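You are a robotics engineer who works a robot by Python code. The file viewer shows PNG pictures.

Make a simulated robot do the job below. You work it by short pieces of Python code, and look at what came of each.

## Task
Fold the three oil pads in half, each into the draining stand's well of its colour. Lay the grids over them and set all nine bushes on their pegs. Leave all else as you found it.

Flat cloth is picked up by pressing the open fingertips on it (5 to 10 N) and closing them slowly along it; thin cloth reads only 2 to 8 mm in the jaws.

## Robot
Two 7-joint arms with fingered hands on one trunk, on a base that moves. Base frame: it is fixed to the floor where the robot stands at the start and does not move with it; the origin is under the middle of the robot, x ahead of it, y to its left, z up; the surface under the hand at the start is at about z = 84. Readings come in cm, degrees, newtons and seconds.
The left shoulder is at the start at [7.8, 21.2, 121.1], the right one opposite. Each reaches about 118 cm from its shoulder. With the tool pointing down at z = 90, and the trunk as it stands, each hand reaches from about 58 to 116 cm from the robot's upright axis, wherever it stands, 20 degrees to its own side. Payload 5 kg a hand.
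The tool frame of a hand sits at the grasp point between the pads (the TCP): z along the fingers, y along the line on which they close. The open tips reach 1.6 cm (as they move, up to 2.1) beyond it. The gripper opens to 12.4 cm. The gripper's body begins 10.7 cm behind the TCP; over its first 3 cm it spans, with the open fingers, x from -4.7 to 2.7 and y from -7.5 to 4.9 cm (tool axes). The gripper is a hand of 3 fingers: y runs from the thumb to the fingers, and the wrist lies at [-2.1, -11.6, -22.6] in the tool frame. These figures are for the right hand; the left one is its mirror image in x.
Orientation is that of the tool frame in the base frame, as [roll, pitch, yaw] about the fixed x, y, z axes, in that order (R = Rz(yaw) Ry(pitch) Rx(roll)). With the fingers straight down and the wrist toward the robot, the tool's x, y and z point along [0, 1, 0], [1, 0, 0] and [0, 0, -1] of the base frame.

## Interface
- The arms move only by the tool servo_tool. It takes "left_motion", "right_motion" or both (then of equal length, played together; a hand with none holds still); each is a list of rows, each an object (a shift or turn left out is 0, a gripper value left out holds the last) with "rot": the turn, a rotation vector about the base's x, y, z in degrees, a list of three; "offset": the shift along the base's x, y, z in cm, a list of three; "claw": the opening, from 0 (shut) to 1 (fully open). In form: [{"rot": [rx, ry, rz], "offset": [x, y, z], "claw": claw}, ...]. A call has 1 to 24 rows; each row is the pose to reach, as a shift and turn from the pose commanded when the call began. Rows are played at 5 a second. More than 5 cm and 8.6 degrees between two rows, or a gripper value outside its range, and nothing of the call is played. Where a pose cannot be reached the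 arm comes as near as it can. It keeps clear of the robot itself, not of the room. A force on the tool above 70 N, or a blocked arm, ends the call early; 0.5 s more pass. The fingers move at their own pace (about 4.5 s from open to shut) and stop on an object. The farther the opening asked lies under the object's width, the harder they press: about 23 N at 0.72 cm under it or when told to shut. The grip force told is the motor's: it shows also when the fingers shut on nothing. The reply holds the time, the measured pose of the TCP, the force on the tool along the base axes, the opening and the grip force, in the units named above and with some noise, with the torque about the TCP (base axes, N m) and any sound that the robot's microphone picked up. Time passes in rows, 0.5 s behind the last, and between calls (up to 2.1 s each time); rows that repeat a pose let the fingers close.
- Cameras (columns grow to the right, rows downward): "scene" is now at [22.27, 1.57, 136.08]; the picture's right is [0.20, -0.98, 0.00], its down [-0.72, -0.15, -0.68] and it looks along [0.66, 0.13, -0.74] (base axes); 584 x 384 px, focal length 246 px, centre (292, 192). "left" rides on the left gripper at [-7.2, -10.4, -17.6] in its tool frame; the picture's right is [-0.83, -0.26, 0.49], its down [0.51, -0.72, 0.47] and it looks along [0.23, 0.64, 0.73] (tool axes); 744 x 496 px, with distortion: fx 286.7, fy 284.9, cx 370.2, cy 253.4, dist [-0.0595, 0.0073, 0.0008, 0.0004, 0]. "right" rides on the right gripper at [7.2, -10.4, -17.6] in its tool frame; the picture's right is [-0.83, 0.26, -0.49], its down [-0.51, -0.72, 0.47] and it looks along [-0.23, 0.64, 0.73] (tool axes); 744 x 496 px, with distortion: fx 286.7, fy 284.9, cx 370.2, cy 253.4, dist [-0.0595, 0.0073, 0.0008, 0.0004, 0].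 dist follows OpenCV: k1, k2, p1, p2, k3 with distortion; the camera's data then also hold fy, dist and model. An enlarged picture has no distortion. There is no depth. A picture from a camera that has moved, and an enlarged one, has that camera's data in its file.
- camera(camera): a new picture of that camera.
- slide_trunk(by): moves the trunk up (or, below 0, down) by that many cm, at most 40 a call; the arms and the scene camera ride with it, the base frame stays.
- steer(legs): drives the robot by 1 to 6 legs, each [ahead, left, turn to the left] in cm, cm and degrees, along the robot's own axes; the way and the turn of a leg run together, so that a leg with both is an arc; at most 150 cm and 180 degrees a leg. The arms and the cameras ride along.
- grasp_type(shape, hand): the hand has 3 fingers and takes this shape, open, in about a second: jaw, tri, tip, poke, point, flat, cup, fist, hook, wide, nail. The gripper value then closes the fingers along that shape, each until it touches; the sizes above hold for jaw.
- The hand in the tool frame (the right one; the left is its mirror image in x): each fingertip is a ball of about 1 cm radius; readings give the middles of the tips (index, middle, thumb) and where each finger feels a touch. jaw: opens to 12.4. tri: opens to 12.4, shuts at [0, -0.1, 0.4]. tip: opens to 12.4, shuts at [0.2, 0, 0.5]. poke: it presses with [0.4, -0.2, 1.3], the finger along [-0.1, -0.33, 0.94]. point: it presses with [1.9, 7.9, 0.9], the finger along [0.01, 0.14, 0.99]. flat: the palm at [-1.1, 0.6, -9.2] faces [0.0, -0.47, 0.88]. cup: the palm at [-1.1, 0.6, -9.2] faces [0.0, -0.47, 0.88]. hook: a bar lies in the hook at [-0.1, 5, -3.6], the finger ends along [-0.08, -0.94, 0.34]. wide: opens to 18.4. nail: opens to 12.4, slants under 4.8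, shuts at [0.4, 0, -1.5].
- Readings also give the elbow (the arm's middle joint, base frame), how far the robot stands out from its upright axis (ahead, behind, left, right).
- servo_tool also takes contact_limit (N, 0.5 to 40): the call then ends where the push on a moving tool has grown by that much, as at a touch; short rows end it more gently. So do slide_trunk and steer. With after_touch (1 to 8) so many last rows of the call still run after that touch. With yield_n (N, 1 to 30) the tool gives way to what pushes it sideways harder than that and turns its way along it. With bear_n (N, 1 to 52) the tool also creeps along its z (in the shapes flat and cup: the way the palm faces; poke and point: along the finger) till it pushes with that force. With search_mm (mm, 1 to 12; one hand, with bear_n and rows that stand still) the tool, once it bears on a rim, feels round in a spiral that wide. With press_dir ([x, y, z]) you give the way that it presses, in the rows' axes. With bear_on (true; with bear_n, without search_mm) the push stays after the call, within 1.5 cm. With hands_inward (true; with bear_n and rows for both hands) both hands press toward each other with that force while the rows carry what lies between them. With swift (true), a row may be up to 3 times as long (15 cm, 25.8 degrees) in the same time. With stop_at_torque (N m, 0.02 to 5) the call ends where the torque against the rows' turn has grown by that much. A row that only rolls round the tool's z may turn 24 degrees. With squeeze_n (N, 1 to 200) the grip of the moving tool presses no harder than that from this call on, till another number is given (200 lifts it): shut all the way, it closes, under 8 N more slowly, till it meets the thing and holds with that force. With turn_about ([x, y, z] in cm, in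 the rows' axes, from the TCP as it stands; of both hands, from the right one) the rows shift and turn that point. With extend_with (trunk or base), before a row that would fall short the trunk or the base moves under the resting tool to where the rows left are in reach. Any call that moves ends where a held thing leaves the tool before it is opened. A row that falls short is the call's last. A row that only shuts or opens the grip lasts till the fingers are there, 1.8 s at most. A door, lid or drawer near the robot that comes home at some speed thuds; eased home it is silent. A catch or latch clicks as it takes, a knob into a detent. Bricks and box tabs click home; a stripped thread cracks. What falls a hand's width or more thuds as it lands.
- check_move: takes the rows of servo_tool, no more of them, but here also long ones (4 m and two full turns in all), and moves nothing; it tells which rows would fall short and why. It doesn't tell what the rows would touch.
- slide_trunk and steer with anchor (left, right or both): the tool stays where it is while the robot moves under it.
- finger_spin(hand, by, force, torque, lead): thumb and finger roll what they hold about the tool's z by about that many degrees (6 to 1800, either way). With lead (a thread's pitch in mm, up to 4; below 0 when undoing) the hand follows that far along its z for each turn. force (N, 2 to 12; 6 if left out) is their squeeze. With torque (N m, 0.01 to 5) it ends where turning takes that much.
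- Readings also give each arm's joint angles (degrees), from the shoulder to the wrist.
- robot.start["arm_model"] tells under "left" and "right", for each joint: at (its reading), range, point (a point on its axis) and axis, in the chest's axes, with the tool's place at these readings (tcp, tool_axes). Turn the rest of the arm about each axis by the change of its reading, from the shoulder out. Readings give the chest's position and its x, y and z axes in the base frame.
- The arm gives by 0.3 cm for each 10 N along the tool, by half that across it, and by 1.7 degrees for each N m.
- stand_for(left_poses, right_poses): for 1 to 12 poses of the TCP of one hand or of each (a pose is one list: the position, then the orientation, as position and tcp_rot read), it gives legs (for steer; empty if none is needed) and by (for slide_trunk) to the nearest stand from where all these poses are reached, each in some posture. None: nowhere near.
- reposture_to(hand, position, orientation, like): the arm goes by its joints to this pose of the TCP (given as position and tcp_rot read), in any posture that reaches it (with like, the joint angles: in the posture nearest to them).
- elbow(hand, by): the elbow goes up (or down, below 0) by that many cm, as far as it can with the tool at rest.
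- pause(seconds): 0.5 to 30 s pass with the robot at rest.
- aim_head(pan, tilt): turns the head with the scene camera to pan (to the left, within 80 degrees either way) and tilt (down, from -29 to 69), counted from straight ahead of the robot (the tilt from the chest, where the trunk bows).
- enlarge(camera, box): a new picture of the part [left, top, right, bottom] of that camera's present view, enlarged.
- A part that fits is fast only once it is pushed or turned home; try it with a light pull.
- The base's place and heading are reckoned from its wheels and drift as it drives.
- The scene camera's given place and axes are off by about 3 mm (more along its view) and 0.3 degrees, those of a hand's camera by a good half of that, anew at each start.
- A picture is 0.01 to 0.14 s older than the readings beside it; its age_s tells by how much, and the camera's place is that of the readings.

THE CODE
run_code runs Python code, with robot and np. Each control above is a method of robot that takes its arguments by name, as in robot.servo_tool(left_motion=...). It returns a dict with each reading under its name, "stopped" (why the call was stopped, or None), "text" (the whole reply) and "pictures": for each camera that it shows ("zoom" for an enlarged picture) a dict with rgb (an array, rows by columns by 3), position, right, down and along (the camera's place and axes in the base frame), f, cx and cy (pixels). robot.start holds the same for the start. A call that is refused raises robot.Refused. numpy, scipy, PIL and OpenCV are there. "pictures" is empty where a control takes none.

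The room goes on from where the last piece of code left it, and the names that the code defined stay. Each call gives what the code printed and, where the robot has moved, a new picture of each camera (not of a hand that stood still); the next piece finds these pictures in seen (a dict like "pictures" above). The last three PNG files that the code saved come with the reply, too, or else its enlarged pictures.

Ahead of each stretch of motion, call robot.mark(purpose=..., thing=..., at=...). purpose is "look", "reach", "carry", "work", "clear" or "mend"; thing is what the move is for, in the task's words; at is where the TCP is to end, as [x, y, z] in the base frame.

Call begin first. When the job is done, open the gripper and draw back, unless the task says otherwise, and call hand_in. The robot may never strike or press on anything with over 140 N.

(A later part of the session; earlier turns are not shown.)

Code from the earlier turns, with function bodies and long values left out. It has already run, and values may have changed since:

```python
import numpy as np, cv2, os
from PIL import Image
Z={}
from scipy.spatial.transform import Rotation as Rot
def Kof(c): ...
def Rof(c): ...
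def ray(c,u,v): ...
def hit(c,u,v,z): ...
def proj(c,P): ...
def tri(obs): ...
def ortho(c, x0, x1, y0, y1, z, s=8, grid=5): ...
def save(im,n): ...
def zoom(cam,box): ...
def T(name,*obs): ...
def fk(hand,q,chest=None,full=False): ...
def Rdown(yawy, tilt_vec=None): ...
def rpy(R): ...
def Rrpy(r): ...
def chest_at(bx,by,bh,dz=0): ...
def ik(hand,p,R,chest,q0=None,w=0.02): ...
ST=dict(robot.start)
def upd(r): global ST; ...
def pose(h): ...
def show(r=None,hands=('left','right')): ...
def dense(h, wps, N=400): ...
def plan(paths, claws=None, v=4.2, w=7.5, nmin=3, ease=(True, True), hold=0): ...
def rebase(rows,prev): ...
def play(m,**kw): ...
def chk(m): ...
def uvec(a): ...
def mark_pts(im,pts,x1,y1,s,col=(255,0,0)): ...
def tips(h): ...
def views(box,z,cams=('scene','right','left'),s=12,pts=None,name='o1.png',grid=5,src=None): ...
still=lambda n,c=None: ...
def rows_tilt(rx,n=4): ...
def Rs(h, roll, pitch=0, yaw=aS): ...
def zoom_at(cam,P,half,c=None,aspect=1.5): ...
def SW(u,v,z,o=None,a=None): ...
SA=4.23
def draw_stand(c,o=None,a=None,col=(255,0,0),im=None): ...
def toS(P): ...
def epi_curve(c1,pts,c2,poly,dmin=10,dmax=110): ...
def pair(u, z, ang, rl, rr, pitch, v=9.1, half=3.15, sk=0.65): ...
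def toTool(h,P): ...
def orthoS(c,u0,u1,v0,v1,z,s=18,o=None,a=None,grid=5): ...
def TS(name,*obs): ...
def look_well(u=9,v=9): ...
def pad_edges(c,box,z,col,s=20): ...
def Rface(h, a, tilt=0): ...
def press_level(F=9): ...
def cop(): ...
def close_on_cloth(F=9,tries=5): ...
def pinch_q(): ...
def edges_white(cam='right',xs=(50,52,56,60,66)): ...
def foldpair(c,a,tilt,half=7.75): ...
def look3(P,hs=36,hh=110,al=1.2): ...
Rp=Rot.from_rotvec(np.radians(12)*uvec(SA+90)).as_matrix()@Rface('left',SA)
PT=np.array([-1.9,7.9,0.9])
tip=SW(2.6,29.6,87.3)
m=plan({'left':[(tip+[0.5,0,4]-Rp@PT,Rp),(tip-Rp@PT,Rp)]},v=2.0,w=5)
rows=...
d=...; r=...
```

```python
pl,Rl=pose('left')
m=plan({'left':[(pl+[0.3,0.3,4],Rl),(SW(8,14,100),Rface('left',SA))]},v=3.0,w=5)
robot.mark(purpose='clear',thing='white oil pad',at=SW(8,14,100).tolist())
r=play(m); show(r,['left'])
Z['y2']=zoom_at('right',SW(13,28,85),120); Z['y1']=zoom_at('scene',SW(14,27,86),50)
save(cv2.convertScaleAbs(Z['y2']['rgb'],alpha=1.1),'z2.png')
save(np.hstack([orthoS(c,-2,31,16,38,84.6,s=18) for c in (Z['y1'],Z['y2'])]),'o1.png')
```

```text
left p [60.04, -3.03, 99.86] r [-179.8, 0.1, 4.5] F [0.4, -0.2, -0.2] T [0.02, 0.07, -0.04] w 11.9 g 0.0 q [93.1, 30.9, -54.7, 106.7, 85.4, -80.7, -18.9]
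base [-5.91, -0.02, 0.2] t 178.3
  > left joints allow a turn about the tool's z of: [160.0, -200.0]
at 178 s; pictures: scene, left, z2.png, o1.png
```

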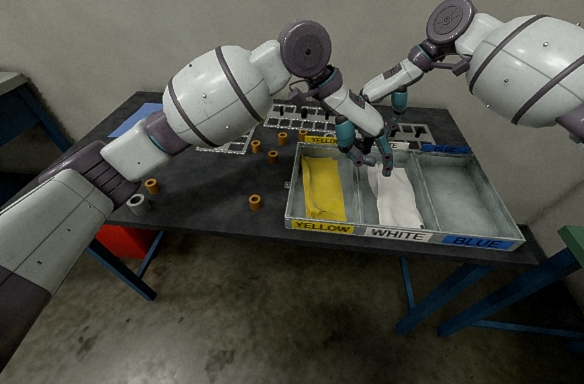

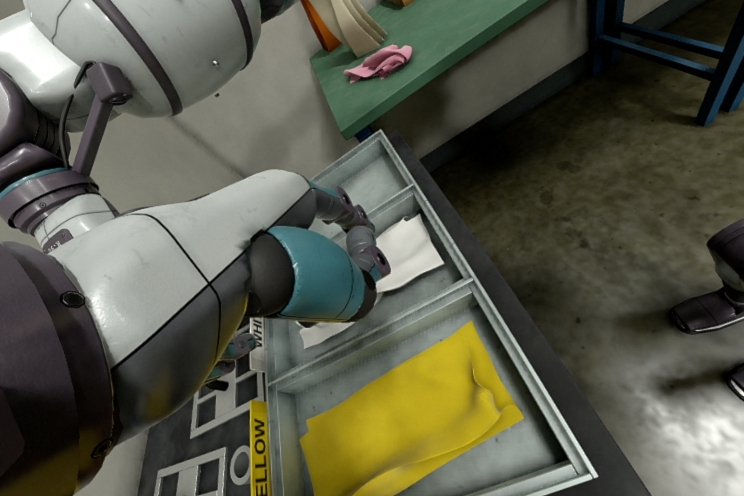

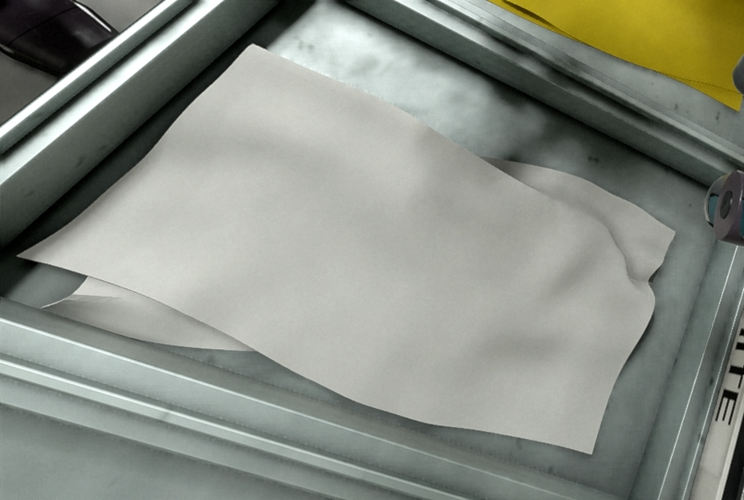

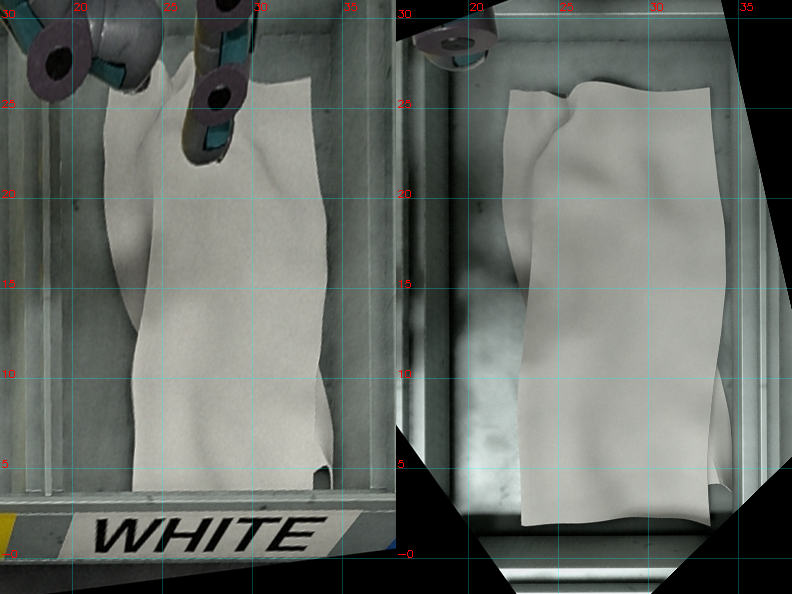

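```python
aB=3.2; cB=np.array([90.0,70.2,0]); walk=np.array([19.9,50,0.])
pLb=cB-8.6*uvec(aB)-walk; pRb=cB+8.6*uvec(aB)-walk
robot.mark(purpose='reach',thing='blue oil pad',at=(pRb+walk+[0,0,98]).tolist())
r=upd(robot.grasp_type(shape='jaw',hand='left'))
m=plan({'left':[(pLb+[0,0,98],Rdown(aB-90))],'right':[(pRb+[0,0,98],Rdown(aB+90))]},v=3.8,claws={'left':0.51,'right':0.51})
chk(m)
r=play(m); show(r)
r=upd(robot.steer(legs=[[20.1,49.9,0]])); show(r); print(ST['stands out'])
```

```text
11 rows: every row is in reach
left fingertips at the last pose, as now bent (base frame): [[61.0, 12.5, 97.6], [63.4, 13.3, 97.4], [61.0, 26.7, 97.7]]
right fingertips at the last pose, as now bent (base frame): [[77.7, 23.4, 97.5], [80.1, 23.6, 97.5], [78.9, 17.8, 97.6]]
left p [61.49, 19.75, 98.03] r [179.9, 0.0, 3.0] F [0.4, 0.0, -0.1] T [-0.01, 0.07, -0.03] w 6.4 g 0.0 q [85.9, 51.0, -45.7, 104.8, 98.8, -83.2, -41.2]
right p [78.72, 20.69, 98.0] r [-180.0, 0.1, -176.7] F [-0.2, -0.2, 0.5] T [0.01, -0.05, -0.01] w 6.05 g 0.0 q [110.5, 4.4, -72.5, 54.9, 99.7, -72.4, -47.4]
base [-5.91, -0.03, 0.2] t 182.0
  > left joints allow a turn about the tool's z of: [110.0, -190.0]
  > right joints allow a turn about the tool's z of: [70.0, -30.0]
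left p [81.23, 70.12, 98.06] r [180.0, 0.0, 3.4] F [0.2, -0.1, -0.2] T [-0.03, 0.04, -0.02] w 6.4 g 0.1 q [86.0, 51.0, -45.8, 104.8, 98.8, -83.3, -41.2]
right p [98.44, 71.22, 98.01] r [179.9, 0.1, -176.3] F [-0.3, -0.3, 0.2] T [0.04, -0.06, -0.02] w 6.05 g 0.1 q [110.5, 4.5, -72.5, 55.1, 99.6, -72.3, -47.4]
base [14.35, 50.25, 0.8] t 187.0
[94.0, 27.0, 66.0, 31.0]
at 187 s; pictures: scene, right, left
```

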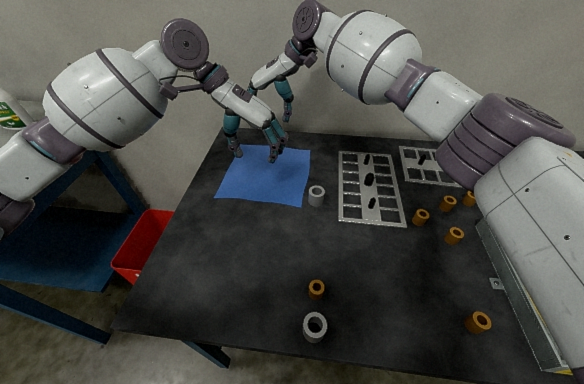

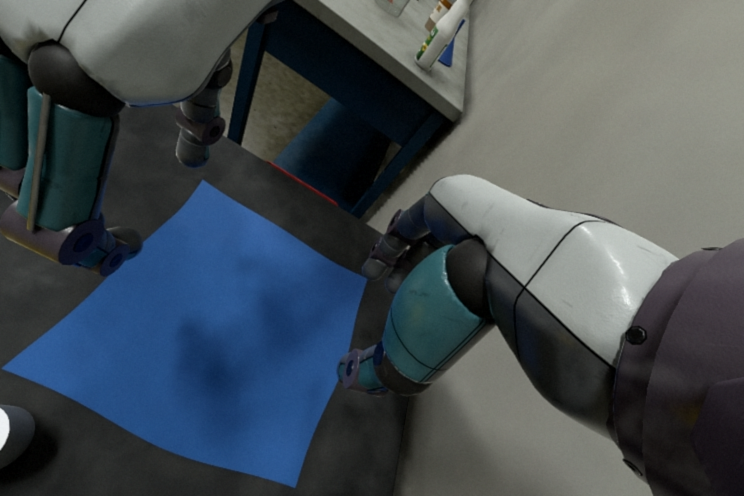

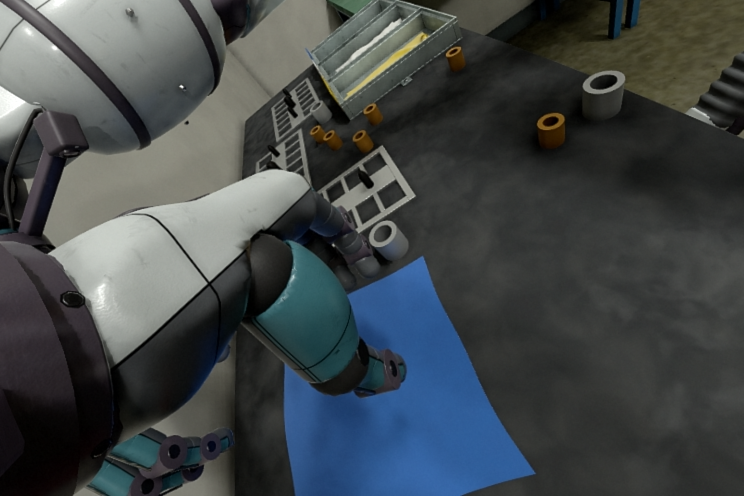

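```python
box=(72,108,52,88)
views(box,84.15,pts=np.vstack([tips('left'),tips('right')]),s=13)
def edges_blue(cam,xs,c=None):
    c=c or robot.camera(camera=cam)['pictures'][cam]; mk=pad_edges(c,box,84.15,'blue'); o=[]
    for x in xs:
        row=np.where(mk[int((box[1]-x)*20)])[0]
        if len(row): o.append((x,float(round(box[3]-row.min()/20,2)),float(round(box[3]-(row.max()+1)/20,2))))
    print(cam,o)
    return mk
for cam in ('scene','right','left'):
    mk=edges_blue(cam,(79,81,83,90,97,99,101),seen[cam])
    for y in (67,70,74):
        col=np.where(mk[:,int((box[3]-y)*20)])[0]; print('   x range at',y,box[1]-col.min()/20,box[1]-(col.max()+1)/20)
```

```text
scene [(79, 83.5, 58.15), (81, 83.65, 58.35), (83, 83.75, 58.55), (90, 84.1, 58.4), (97, 82.1, 58.85), (99, 83.55, 59.05), (101, 84.6, 59.4)]
   x range at 67 103.55 77.8
   x range at 70 99.1 77.55
   x range at 74 102.5 77.45
right [(79, 83.05, 58.35), (81, 83.1, 58.5), (83, 83.2, 58.6), (90, 83.5, 58.3), (97, 83.6, 58.95), (99, 83.9, 59.3), (101, 84.3, 59.5)]
   x range at 67 102.75 78.1
   x range at 70 102.95 77.65
   x range at 74 102.75 77.6
left [(79, 82.6, 57.6), (81, 82.65, 57.8), (83, 82.75, 57.85), (90, 81.5, 57.45), (97, 80.3, 69.25), (99, 80.0, 67.25), (101, 79.7, 65.3)]
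   x range at 67 103.15 77.95
   x range at 70 103.25 77.7
   x range at 74 103.0 77.6
at 187 s; pictures: o1.png
```

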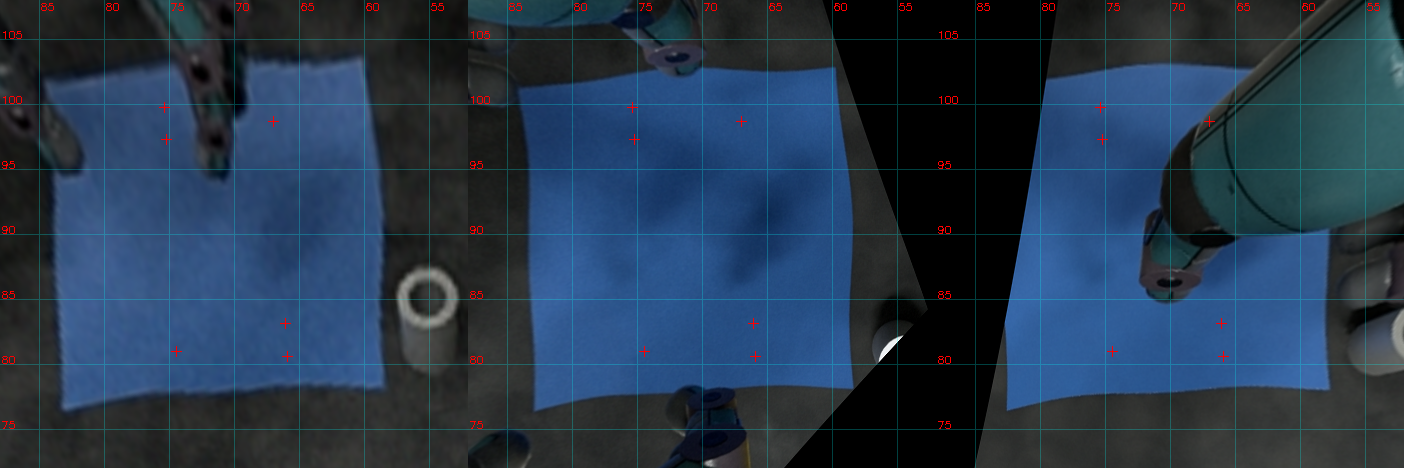

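```python
aB=4.0
m=plan({'left':[([81.2,70.25,86.3],Rface('left',aB,-0.7))],'right':[([98.5,71.6,86.3],Rface('right',aB,0.4))]},v=3.0,claws={'left':0.5,'right':0.5})
robot.mark(purpose='reach',thing='blue oil pad',at=[98.5,71.6,85.5])
r=play(m); show(r)
T0={h:ST[h+'_ft_torque'][0] for h in ('left','right')}
lv=press_level(9)
```

```text
left p [81.22, 70.26, 86.28] r [179.5, 0.0, 4.0] F [0.3, -0.2, 0.1] T [0.04, 0.05, -0.04] w 6.19 g 0.0 q [76.5, 50.8, -47.5, 102.8, 93.6, -75.7, -47.6]
right p [98.49, 71.61, 86.22] r [179.9, 0.0, -175.9] F [-0.1, 0.0, 0.2] T [-0.01, -0.03, 0.0] w 6.19 g 0.0 q [103.2, 3.0, -74.0, 51.1, 97.1, -67.3, -53.5]
base [14.36, 50.28, 0.8] t 189.3
  > left joints allow a turn about the tool's z of: [120.0, -190.0]
  > right joints allow a turn about the tool's z of: [80.0, -30.0]
left p [81.16, 70.19, 85.52] r [179.9, -0.3, 4.0] F [1.0, -0.2, 8.3] T [0.24, 0.02, -0.01] w 6.23 g 0.1 q [76.1, 50.6, -47.8, 102.6, 92.9, -75.3, -47.8]
right p [98.43, 71.72, 85.53] r [179.3, 0.1, -175.9] F [0.9, -0.8, 9.3] T [0.4, 0.06, -0.06] w 6.12 g 0.0 q [102.4, 2.8, -73.5, 50.6, 97.0, -66.8, -54.3]
base [14.36, 50.28, 0.8] t 191.1
  > left_mean force: [0.96, -0.05, 5.33]
  > right_mean force: [0.42, -0.57, 5.63]
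  > left joints allow a turn about the tool's z of: [120.0, -130.0]
  > right joints allow a turn about the tool's z of: [80.0, -30.0]
left Fz 8.2 Tx 0.20 cop y 2.4 cm
right Fz 9.1 Tx 0.42 cop y 4.6 cm
at 191 s; pictures: scene, right, left
```

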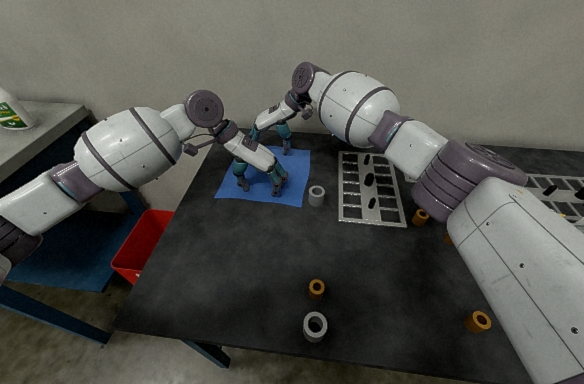

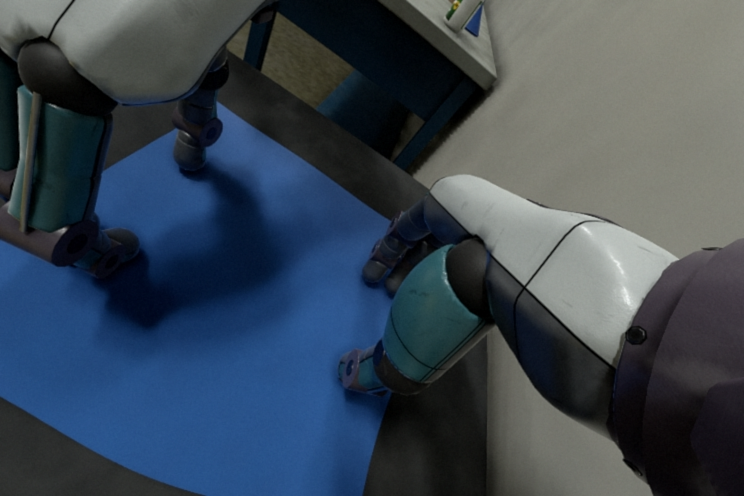

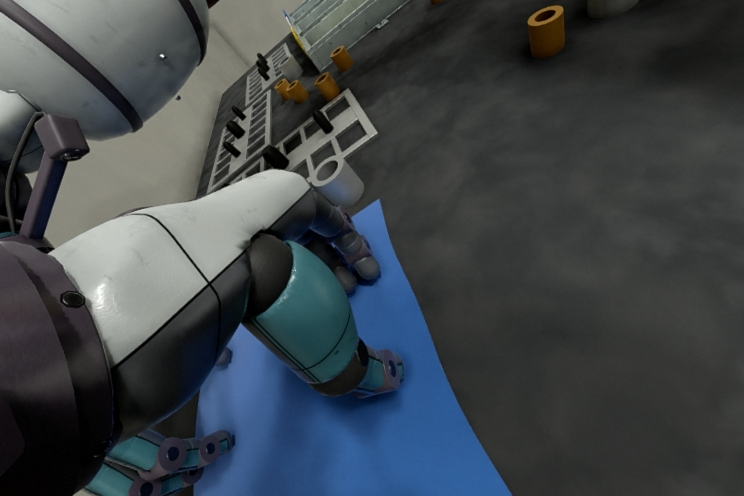

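```python
robot.mark(purpose='work',thing='blue oil pad',at=[98.5,71.6,85.5])
r=upd(robot.servo_tool(left_motion=still(3),right_motion=[{'rot':[1.3,0,0]}]*3,bear_n=9)); cop()
cs=np.r_[np.linspace(0.5,0,14)[1:],0,0,0]
r=upd(robot.servo_tool(left_motion=[{'claw':float(c)} for c in cs],right_motion=[{'claw':float(c)} for c in cs],bear_n=9)); show(r); cop()
if r['stopped']: close_on_cloth()
pinch_q()
sc={c:robot.camera(camera=c)['pictures'][c] for c in ('scene','right','left')}
for cam in ('right','left'): edges_blue(cam,(79,81,83,90,96,99,101),sc[cam])
print(tips('left'),tips('right'))
views(box,84.15,pts=np.vstack([tips('left'),tips('right')]),s=13,src=sc)
save(cv2.convertScaleAbs(zoom('right',[100,110,430,400])['rgb'],alpha=1.5),'z1.png'); save(cv2.convertScaleAbs(zoom('left',[170,230,470,490])['rgb'],alpha=1.3),'z2.png')
```

```text
left Fz 9.1 Tx 0.31 cop y 3.4 cm [[-0.88, 4.13, 0.49], [1.48, 4.14, 0.52], [0.01, -4.23, 0.26]]
right Fz 7.9 Tx -0.24 cop y -3.0 cm [[0.85, 4.04, 0.55], [-1.5, 4.18, 0.5], [0.03, -4.32, 0.34]]
left p [81.19, 70.01, 85.39] r [178.8, 0.0, 4.1] F [2.9, -2.6, 9.5] T [-0.2, 0.1, 0.04] w 0.94 g 23.0 q [75.5, 50.5, -47.3, 102.3, 93.5, -74.8, -48.3]
right p [98.45, 71.76, 85.43] r [178.0, 0.1, -176.0] F [1.0, 0.9, 10.2] T [0.21, 0.1, -0.04] w 0.94 g 23.5 q [101.8, 3.0, -72.6, 50.8, 97.2, -66.4, -54.9]
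base [14.36, 50.27, 0.8] t 198.3
  > left_mean force: [0.45, -0.79, 8.83]
  > right_mean force: [-0.04, 0.69, 8.91]
  > left joints allow a turn about the tool's z of: [140.0, -130.0]
  > right joints allow a turn about the tool's z of: [80.0, -30.0]
left Fz 9.5 Tx -0.20 cop y -2.1 cm [[-0.88, 1.39, 0.4], [1.5, 1.07, 0.19], [-0.16, -0.17, -0.04]]
right Fz 10.2 Tx 0.21 cop y 2.0 cm [[0.98, 1.31, 0.43], [-1.47, 1.32, 0.31], [0.22, -0.64, 0.14]]
left w 0.94 index-thumb 1.77 middle-thumb 2.08
right w 0.94 index-thumb 2.11 middle-thumb 2.59
right [(79, 79.55, 66.1), (81, 79.75, 62.1), (83, 80.05, 60.95), (90, 80.75, 60.95), (96, 80.95, 61.85), (99, 69.35, 62.7), (101, 68.85, 63.2)]
left [(79, 79.2, 59.85), (81, 79.4, 60.0), (83, 79.7, 72.25), (90, 79.7, 68.5), (96, 78.9, 63.85), (99, 78.55, 65.0), (101, 78.25, 66.9)]
[[80.41 68.55 85.02]
 [82.76 69.05 85.22]
 [81.02 70.17 85.43]] [[97.38 73.01 85.04]
 [99.82 73.19 85.17]
 [98.28 71.11 85.27]]
at 198 s; pictures: scene, right, left, o1.png, z1.png, z2.png
```

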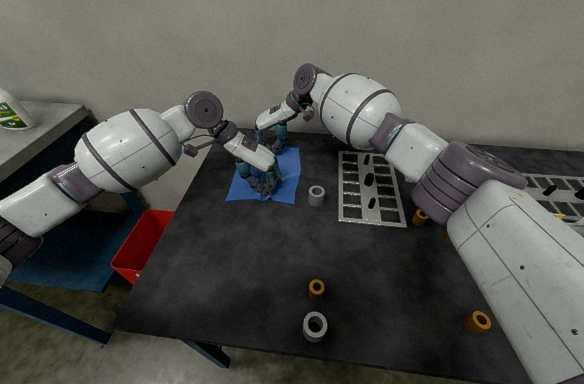

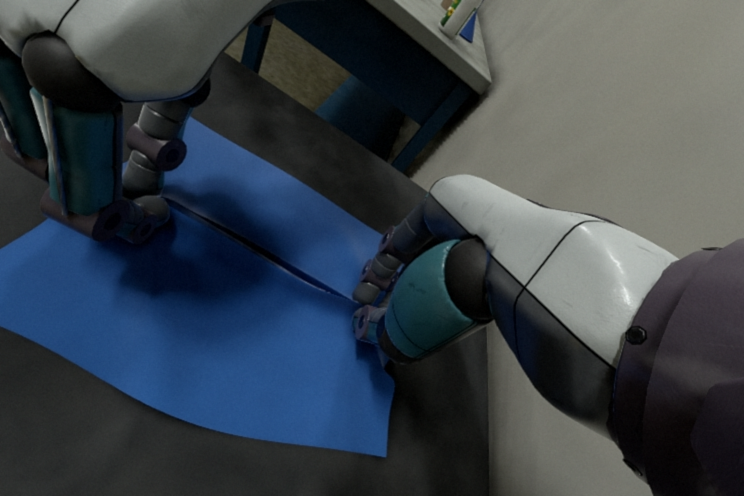

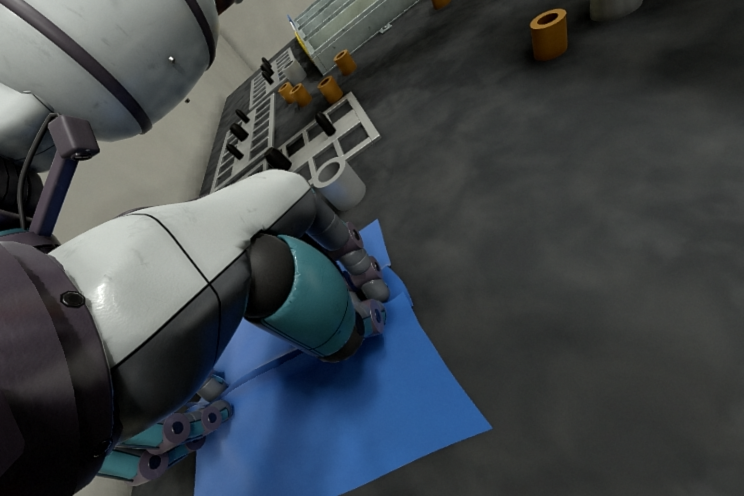

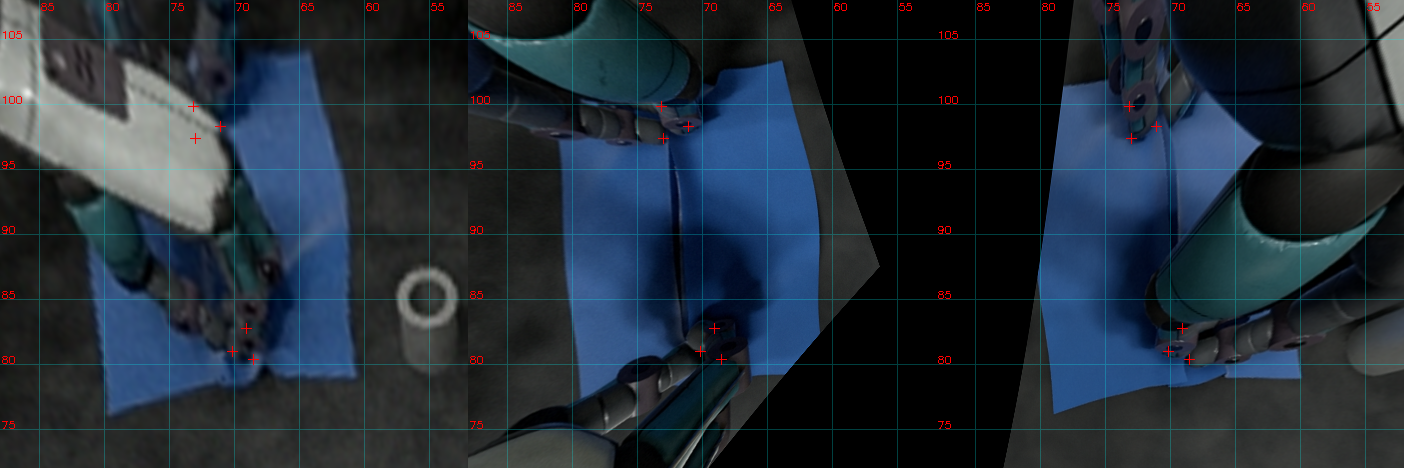

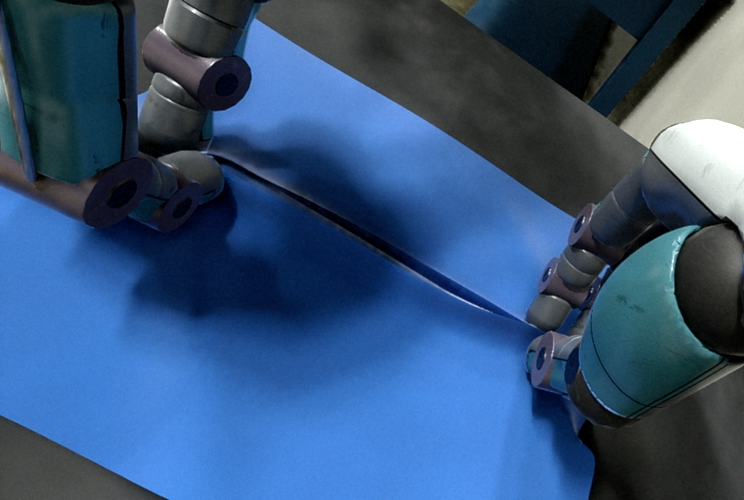

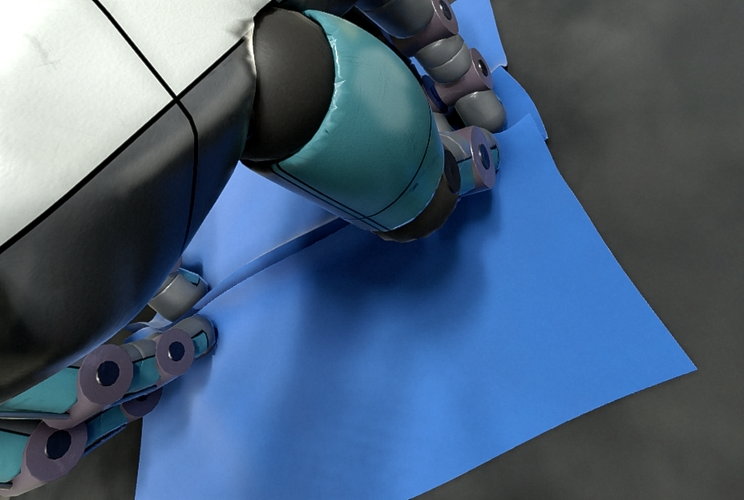

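```python
pl,_=pose('left'); pr,_=pose('right')
robot.mark(purpose='carry',thing='blue oil pad',at=(pr+[-0.4,0,15]).tolist())
m=plan({'left':[(pl+[0.4,0.1,2.5],None),(pl+[0.4,0.2,15.6],Rface('left',4.0))],'right':[(pr+[-0.4,-0.1,2.5],None),(pr+[-0.4,-0.3,15.6],Rface('right',4.0))]},v=1.6,hold=2)
r=play(m); show(r); pinch_q()
Pm=(pose('left')[0]+pose('right')[0])/2+[0,0,-5]
Z['y1']=zoom_at('scene',Pm,42); Z['y2']=zoom('right',[120,190,450,450]); Z['y3']=zoom('left',[215,270,485,440])
save(cv2.convertScaleAbs(Z['y1']['rgb'],alpha=1.5),'z1.png'); save(cv2.convertScaleAbs(Z['y2']['rgb'],alpha=1.5),'z2.png'); save(cv2.convertScaleAbs(Z['y3']['rgb'],alpha=1.3),'z3.png')
```

```text
left p [81.56, 70.41, 100.5] r [-179.8, 0.1, 4.0] F [0.2, 0.4, -0.4] T [-0.1, 0.03, 0.0] w 0.1 g 23.4 q [87.4, 50.2, -44.3, 104.3, 99.1, -85.7, -39.4]
right p [98.17, 71.36, 100.45] r [-179.5, 0.1, -175.9] F [0.2, -0.3, 0.1] T [0.06, 0.02, 0.02] w 0.59 g 22.8 q [111.5, 4.1, -70.8, 55.3, 98.7, -74.7, -46.3]
base [14.36, 50.27, 0.8] t 201.6
  > left_mean force: [0.17, 0.17, -0.4]
  > right_mean force: [-0.02, -0.35, 0.03]
  > left joints allow a turn about the tool's z of: [110.0, -190.0]
  > right joints allow a turn about the tool's z of: [70.0, -30.0]
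left w 0.1 index-thumb 1.63 middle-thumb 1.93
right w 0.59 index-thumb 2.09 middle-thumb 2.67
at 202 s; pictures: scene, right, left, z1.png, z2.png, z3.png
```

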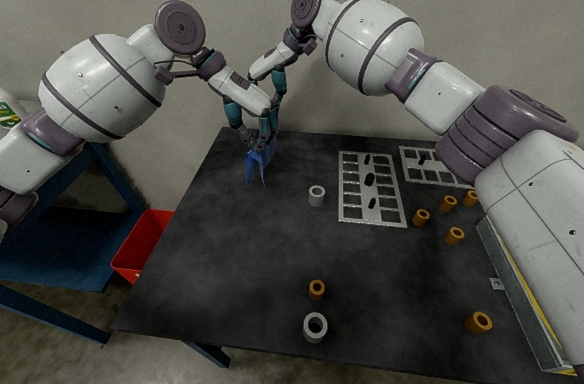

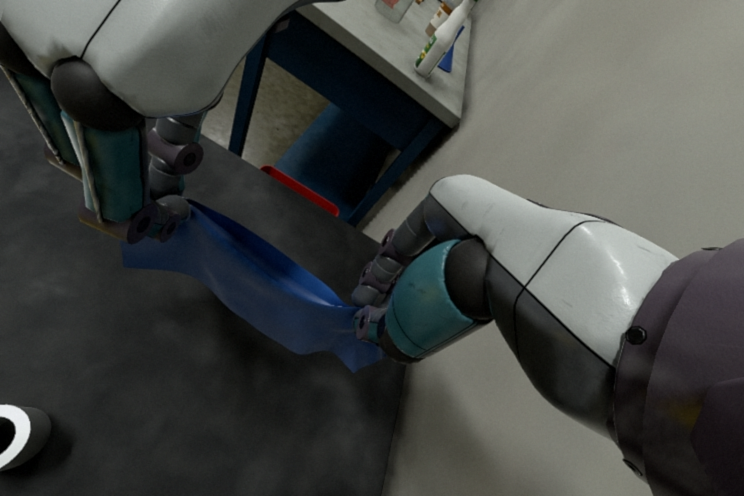

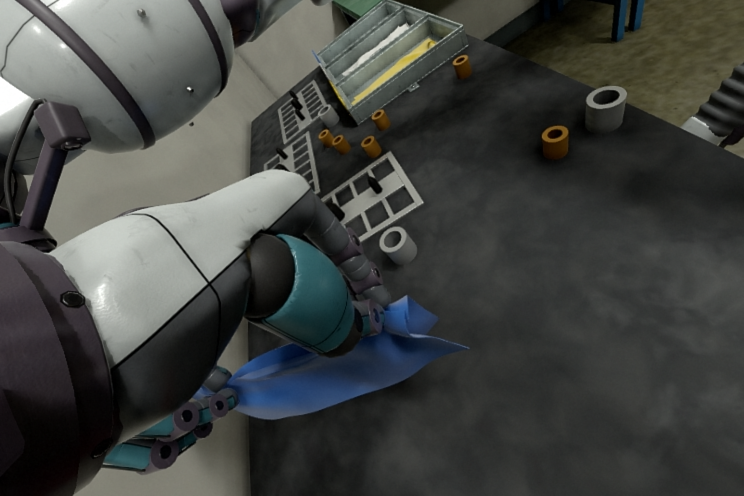

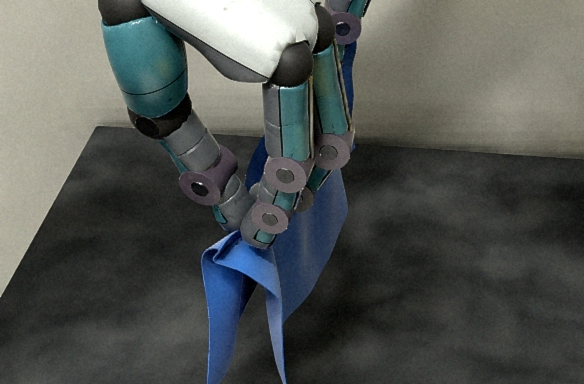

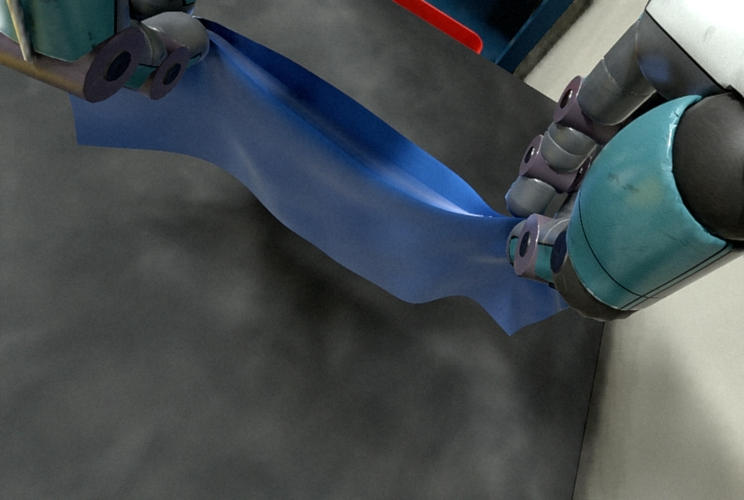

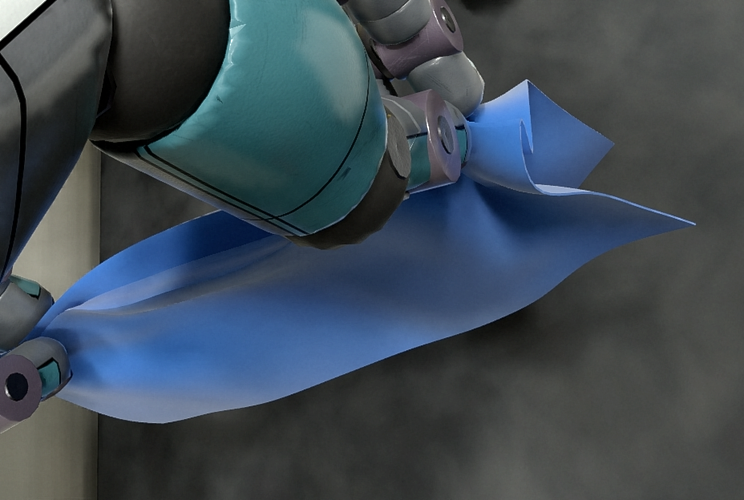

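```python
Z['y4']=zoom('scene',[225,140,297,196])
save(cv2.convertScaleAbs(Z['y4']['rgb'],alpha=1.6),'z1.png')
print(sorted(os.listdir('.'))[-12:])
print('green corner',[hit(Z['t2'],558,117,z) for z in (85,90,95)])
im=Image.open([f for f in sorted(os.listdir('.')) if 'left' in f][-1]); print(im.info)
```

```text
['.mark', '.new', '.shown', 'now.json', 'o1.png', 'o2.png', 'o3.png', 'pics', 'printed.txt', 'z1.png', 'z2.png', 'z3.png']
green corner [array([ 62.93, -55.94,  85.  ]), array([ 58.95, -50.31,  90.  ]), array([ 54.97, -44.68,  95.  ])]
Traceback (most recent call last):
  File "code84", line 6, in <module>
    im=Image.open([f for f in sorted(os.listdir('.')) if 'left' in f][-1]); print(im.info)
                  ~~~~~~~~~~~~~~~~~~~~~~~~~~~~~~~~~~~~~~~~~~~~~~~~~~~^^^^
IndexError: list index out of range
at 204 s; pictures: z1.png
```

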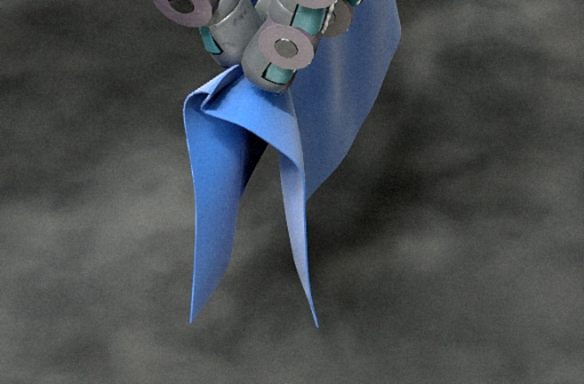

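```python
T('near left',('y4',191,323),('y3',696,224))
T('near right',('y4',317,327),('y3',614,144),('y2',77,144))
c0=(pose('left')[0]+pose('right')[0])/2
bx,by,bh=ST['robot x, y, heading']
tgt=np.array([-4.0,-17.0]); walk=np.array([tgt[0]-bx,tgt[1]-by,0])
W=[foldpair(c0+[-0.5,-3,3.3],4.0,0,8.3),foldpair(c0+[-1,-14,4.2],4.2,0,8.3),foldpair(SW(14.7,47.5,104.8)-walk,SA+0.3,-5,8.3)]
m=plan({'left':[w[0] for w in W],'right':[w[1] for w in W]},v=2.8)
chk(m); print(W[-1][0][0],W[-1][1][0])
robot.mark(purpose='carry',thing='blue oil pad',at=(W[-1][1][0]+walk).tolist())
r=play(m); show(r); pinch_q()
if not r['stopped']:
    wl=Rot.from_euler('z',-bh,degrees=True).apply(walk)
    r=upd(robot.steer(legs=[[float(wl[0]),float(wl[1]),0]])); show(r); pinch_q()
```

```text
near left [76.96 72.56 90.29] [0.18 0.18]
near right [78.97 68.34 88.91] [0.18 0.24 0.16]
18 rows: every row is in reach
left fingertips at the last pose, as now bent (base frame): [[78.6, 29.6, 104.3], [81.0, 29.9, 104.5], [79.4, 31.0, 104.6]]
right fingertips at the last pose, as now bent (base frame): [[94.9, 33.1, 104.2], [97.3, 33.2, 104.4], [95.7, 31.1, 104.6]]
[ 79.25  30.68 104.8 ] [ 95.8   31.99 104.8 ]
left p [79.28, 30.7, 104.72] r [175.4, 0.1, 4.4] F [0.1, 0.4, -0.5] T [-0.1, 0.02, 0.0] w 0.0 g 22.5 q [98.0, 14.4, -57.2, 99.6, 79.8, -77.9, -10.6]
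right p [95.73, 32.01, 104.75] r [-175.3, -0.3, -175.7] F [-0.1, 0.2, -0.1] T [-0.01, -0.01, 0.01] w 0.59 g 23.0 q [109.8, 39.2, -64.9, 75.6, 105.7, -89.5, -56.6]
base [14.36, 50.28, 0.8] t 209.4
  > left joints allow a turn about the tool's z of: [110.0, -130.0]
  > right joints allow a turn about the tool's z of: [70.0, -110.0]
left w 0.0 index-thumb 1.53 middle-thumb 1.94
right w 0.59 index-thumb 2.09 middle-thumb 2.67
left p [60.35, -36.5, 104.8] r [175.4, 0.0, 4.3] F [0.1, 0.1, -0.4] T [-0.05, 0.01, -0.01] w 0.0 g 23.1 q [98.0, 14.4, -57.2, 99.5, 79.9, -77.9, -10.6]
right p [76.79, -35.17, 104.79] r [-175.2, -0.3, -175.7] F [-0.2, -0.2, 0.2] T [0.05, -0.06, -0.02] w 0.59 g 23.9 q [109.9, 39.1, -65.0, 75.6, 105.6, -89.5, -56.6]
base [-4.75, -17.05, 0.7] t 215.8
left w 0.0 index-thumb 1.53 middle-thumb 1.97
right w 0.59 index-thumb 2.09 middle-thumb 2.67
at 216 s; pictures: scene, right, left
```

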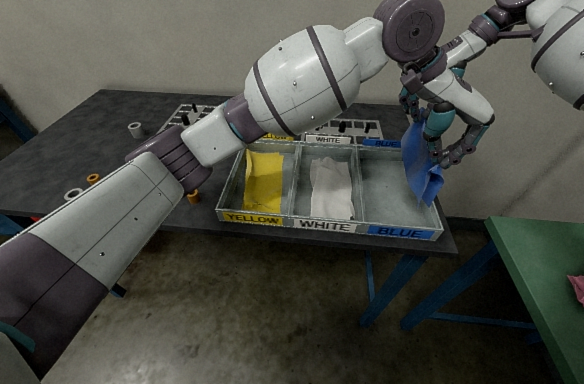

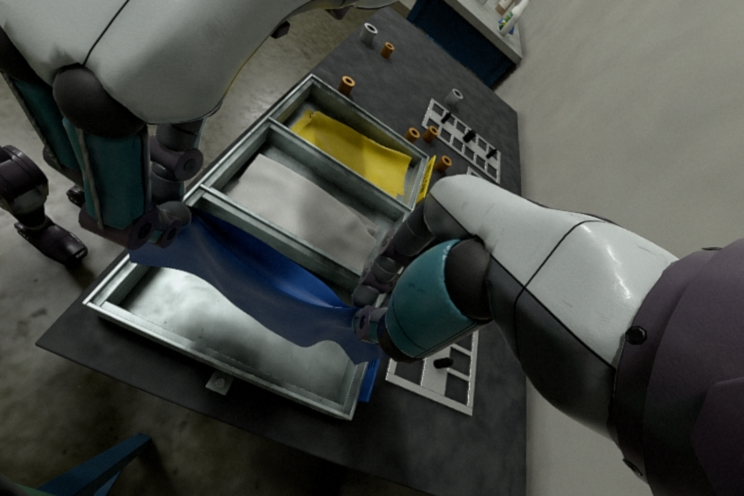

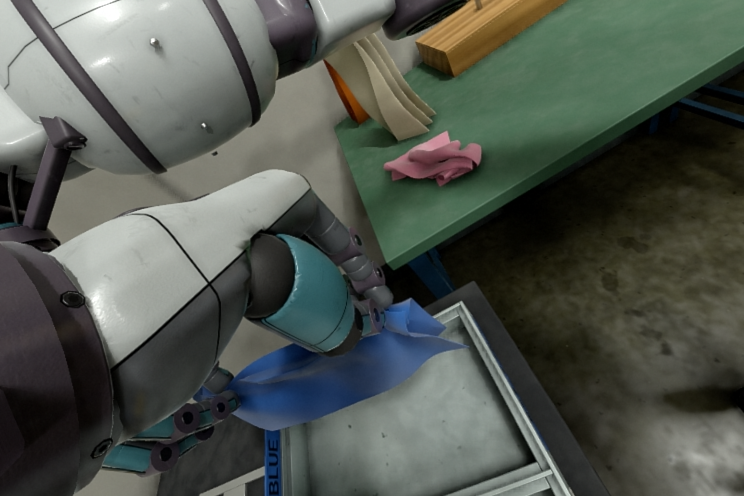

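```python
sc={c:robot.camera(camera=c)['pictures'][c] for c in ('scene','right','left')}
zs=zoom('scene',[200,110,470,270])
save(np.vstack([np.hstack([orthoS(c,-3,33,-3,57,89.15,s=12) for c in (zs,sc['right'])]),np.hstack([orthoS(c,-3,33,-3,57,89.15,s=12) for c in (sc['left'],sc['left'])])]),'o1.png')
Z['y1']=zoom('scene',[370,110,490,225]); save(cv2.convertScaleAbs(Z['y1']['rgb'],alpha=1.4),'z1.png')
print(toS(pose('left')[0]),toS(pose('right')[0]))
```

```text
[  5.87  47.41 104.8 ] [ 22.36  47.3  104.79]
at 217 s; pictures: o1.png, z1.png
```

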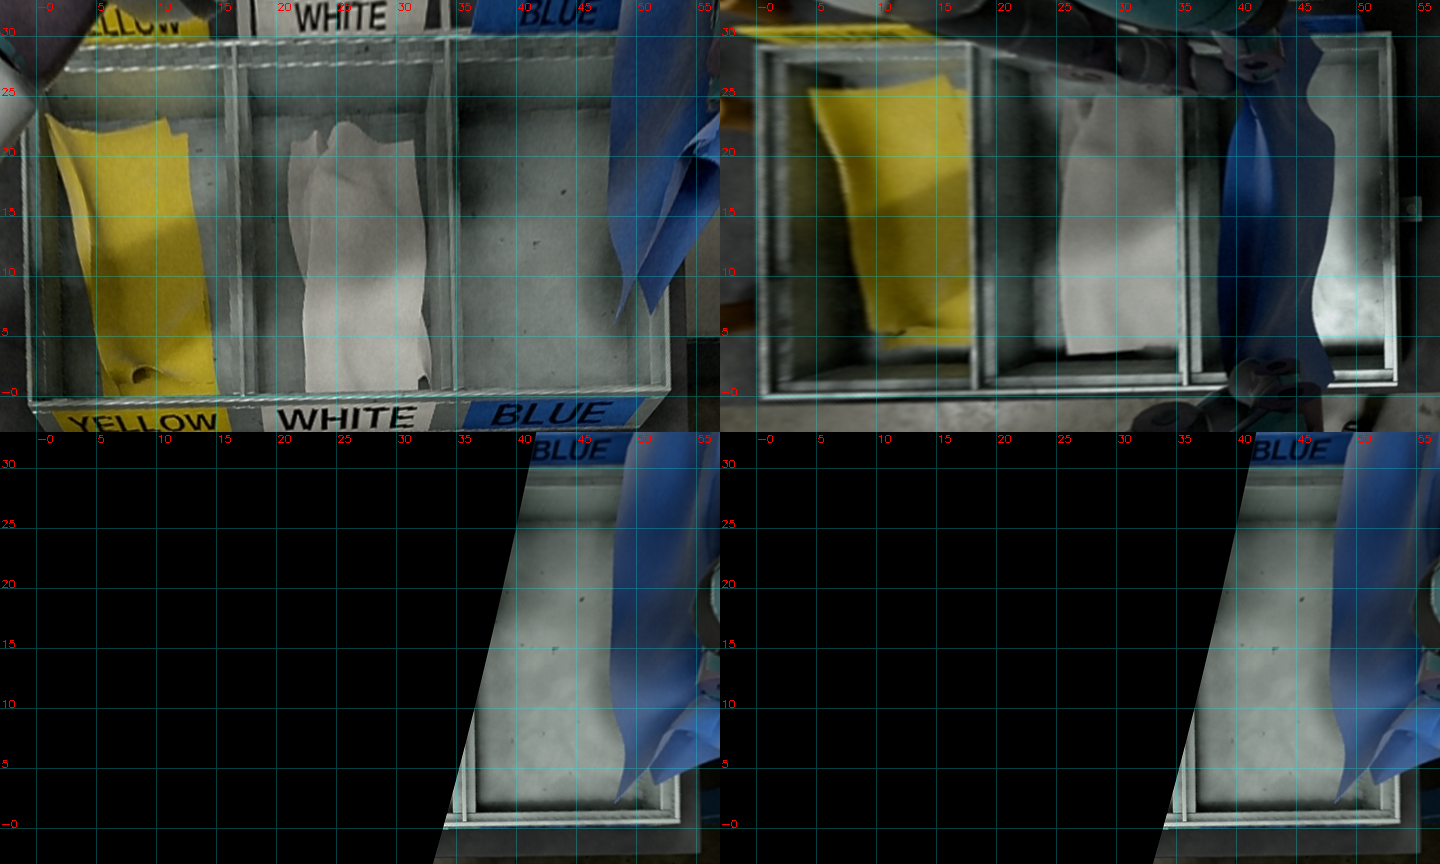

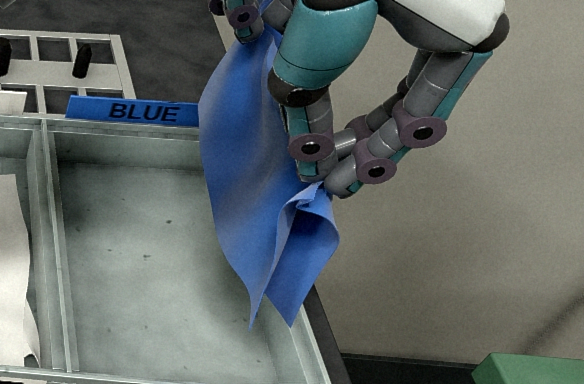

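```python
NR=SW(0.6,53.45,0); SA=5.4; SO=(NR-53.6*uvec(SA-90))[:2]; print(SO)
um=14.8
W=[foldpair(SW(um,48.6,101),SA,-14,8.35),foldpair(SW(um,49.3,97.3),SA,-20,8.35),foldpair(SW(um,47.6,94.7),SA,-21,8.35)]
m=plan({'left':[w[0] for w in W],'right':[w[1] for w in W]},v=1.3,w=4,hold=1)
chk(m)
robot.mark(purpose='carry',thing='blue oil pad',at=W[-1][1][0].tolist())
r=play(m); show(r); pinch_q()
look3(SW(13,48,88),50,130,1.4)
```

```text
[50.5  10.45]
12 rows: every row is in reach
left fingertips at the last pose, as now bent (base frame): [[60.5, -37.5, 94.5], [63.1, -37.1, 94.7], [61.4, -36.1, 94.5]]
right fingertips at the last pose, as now bent (base frame): [[77.1, -34.0, 93.8], [79.5, -33.8, 94.0], [78.0, -35.6, 94.8]]
left p [61.39, -36.44, 94.74] r [159.0, -0.2, 5.5] F [0.2, 0.4, -0.4] T [-0.09, 0.02, -0.04] w 0.0 g 23.2 q [81.7, 19.3, -53.7, 102.0, 77.6, -60.4, -22.6]
right p [78.01, -34.84, 94.66] r [-159.3, 0.0, -174.8] F [-0.5, 0.5, 0.7] T [-0.06, -0.09, 0.02] w 0.59 g 23.5 q [108.4, 34.9, -73.2, 75.3, 92.2, -88.6, -55.6]
base [-4.75, -17.07, 0.7] t 219.8
  > left joints allow a turn about the tool's z of: [110.0, -110.0]
  > right joints allow a turn about the tool's z of: [70.0, -120.0]
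left w 0.0 index-thumb 1.62 middle-thumb 1.97
right w 0.59 index-thumb 2.09 middle-thumb 2.67
at 220 s; pictures: scene, right, left, z1.png, z2.png, z3.png
```

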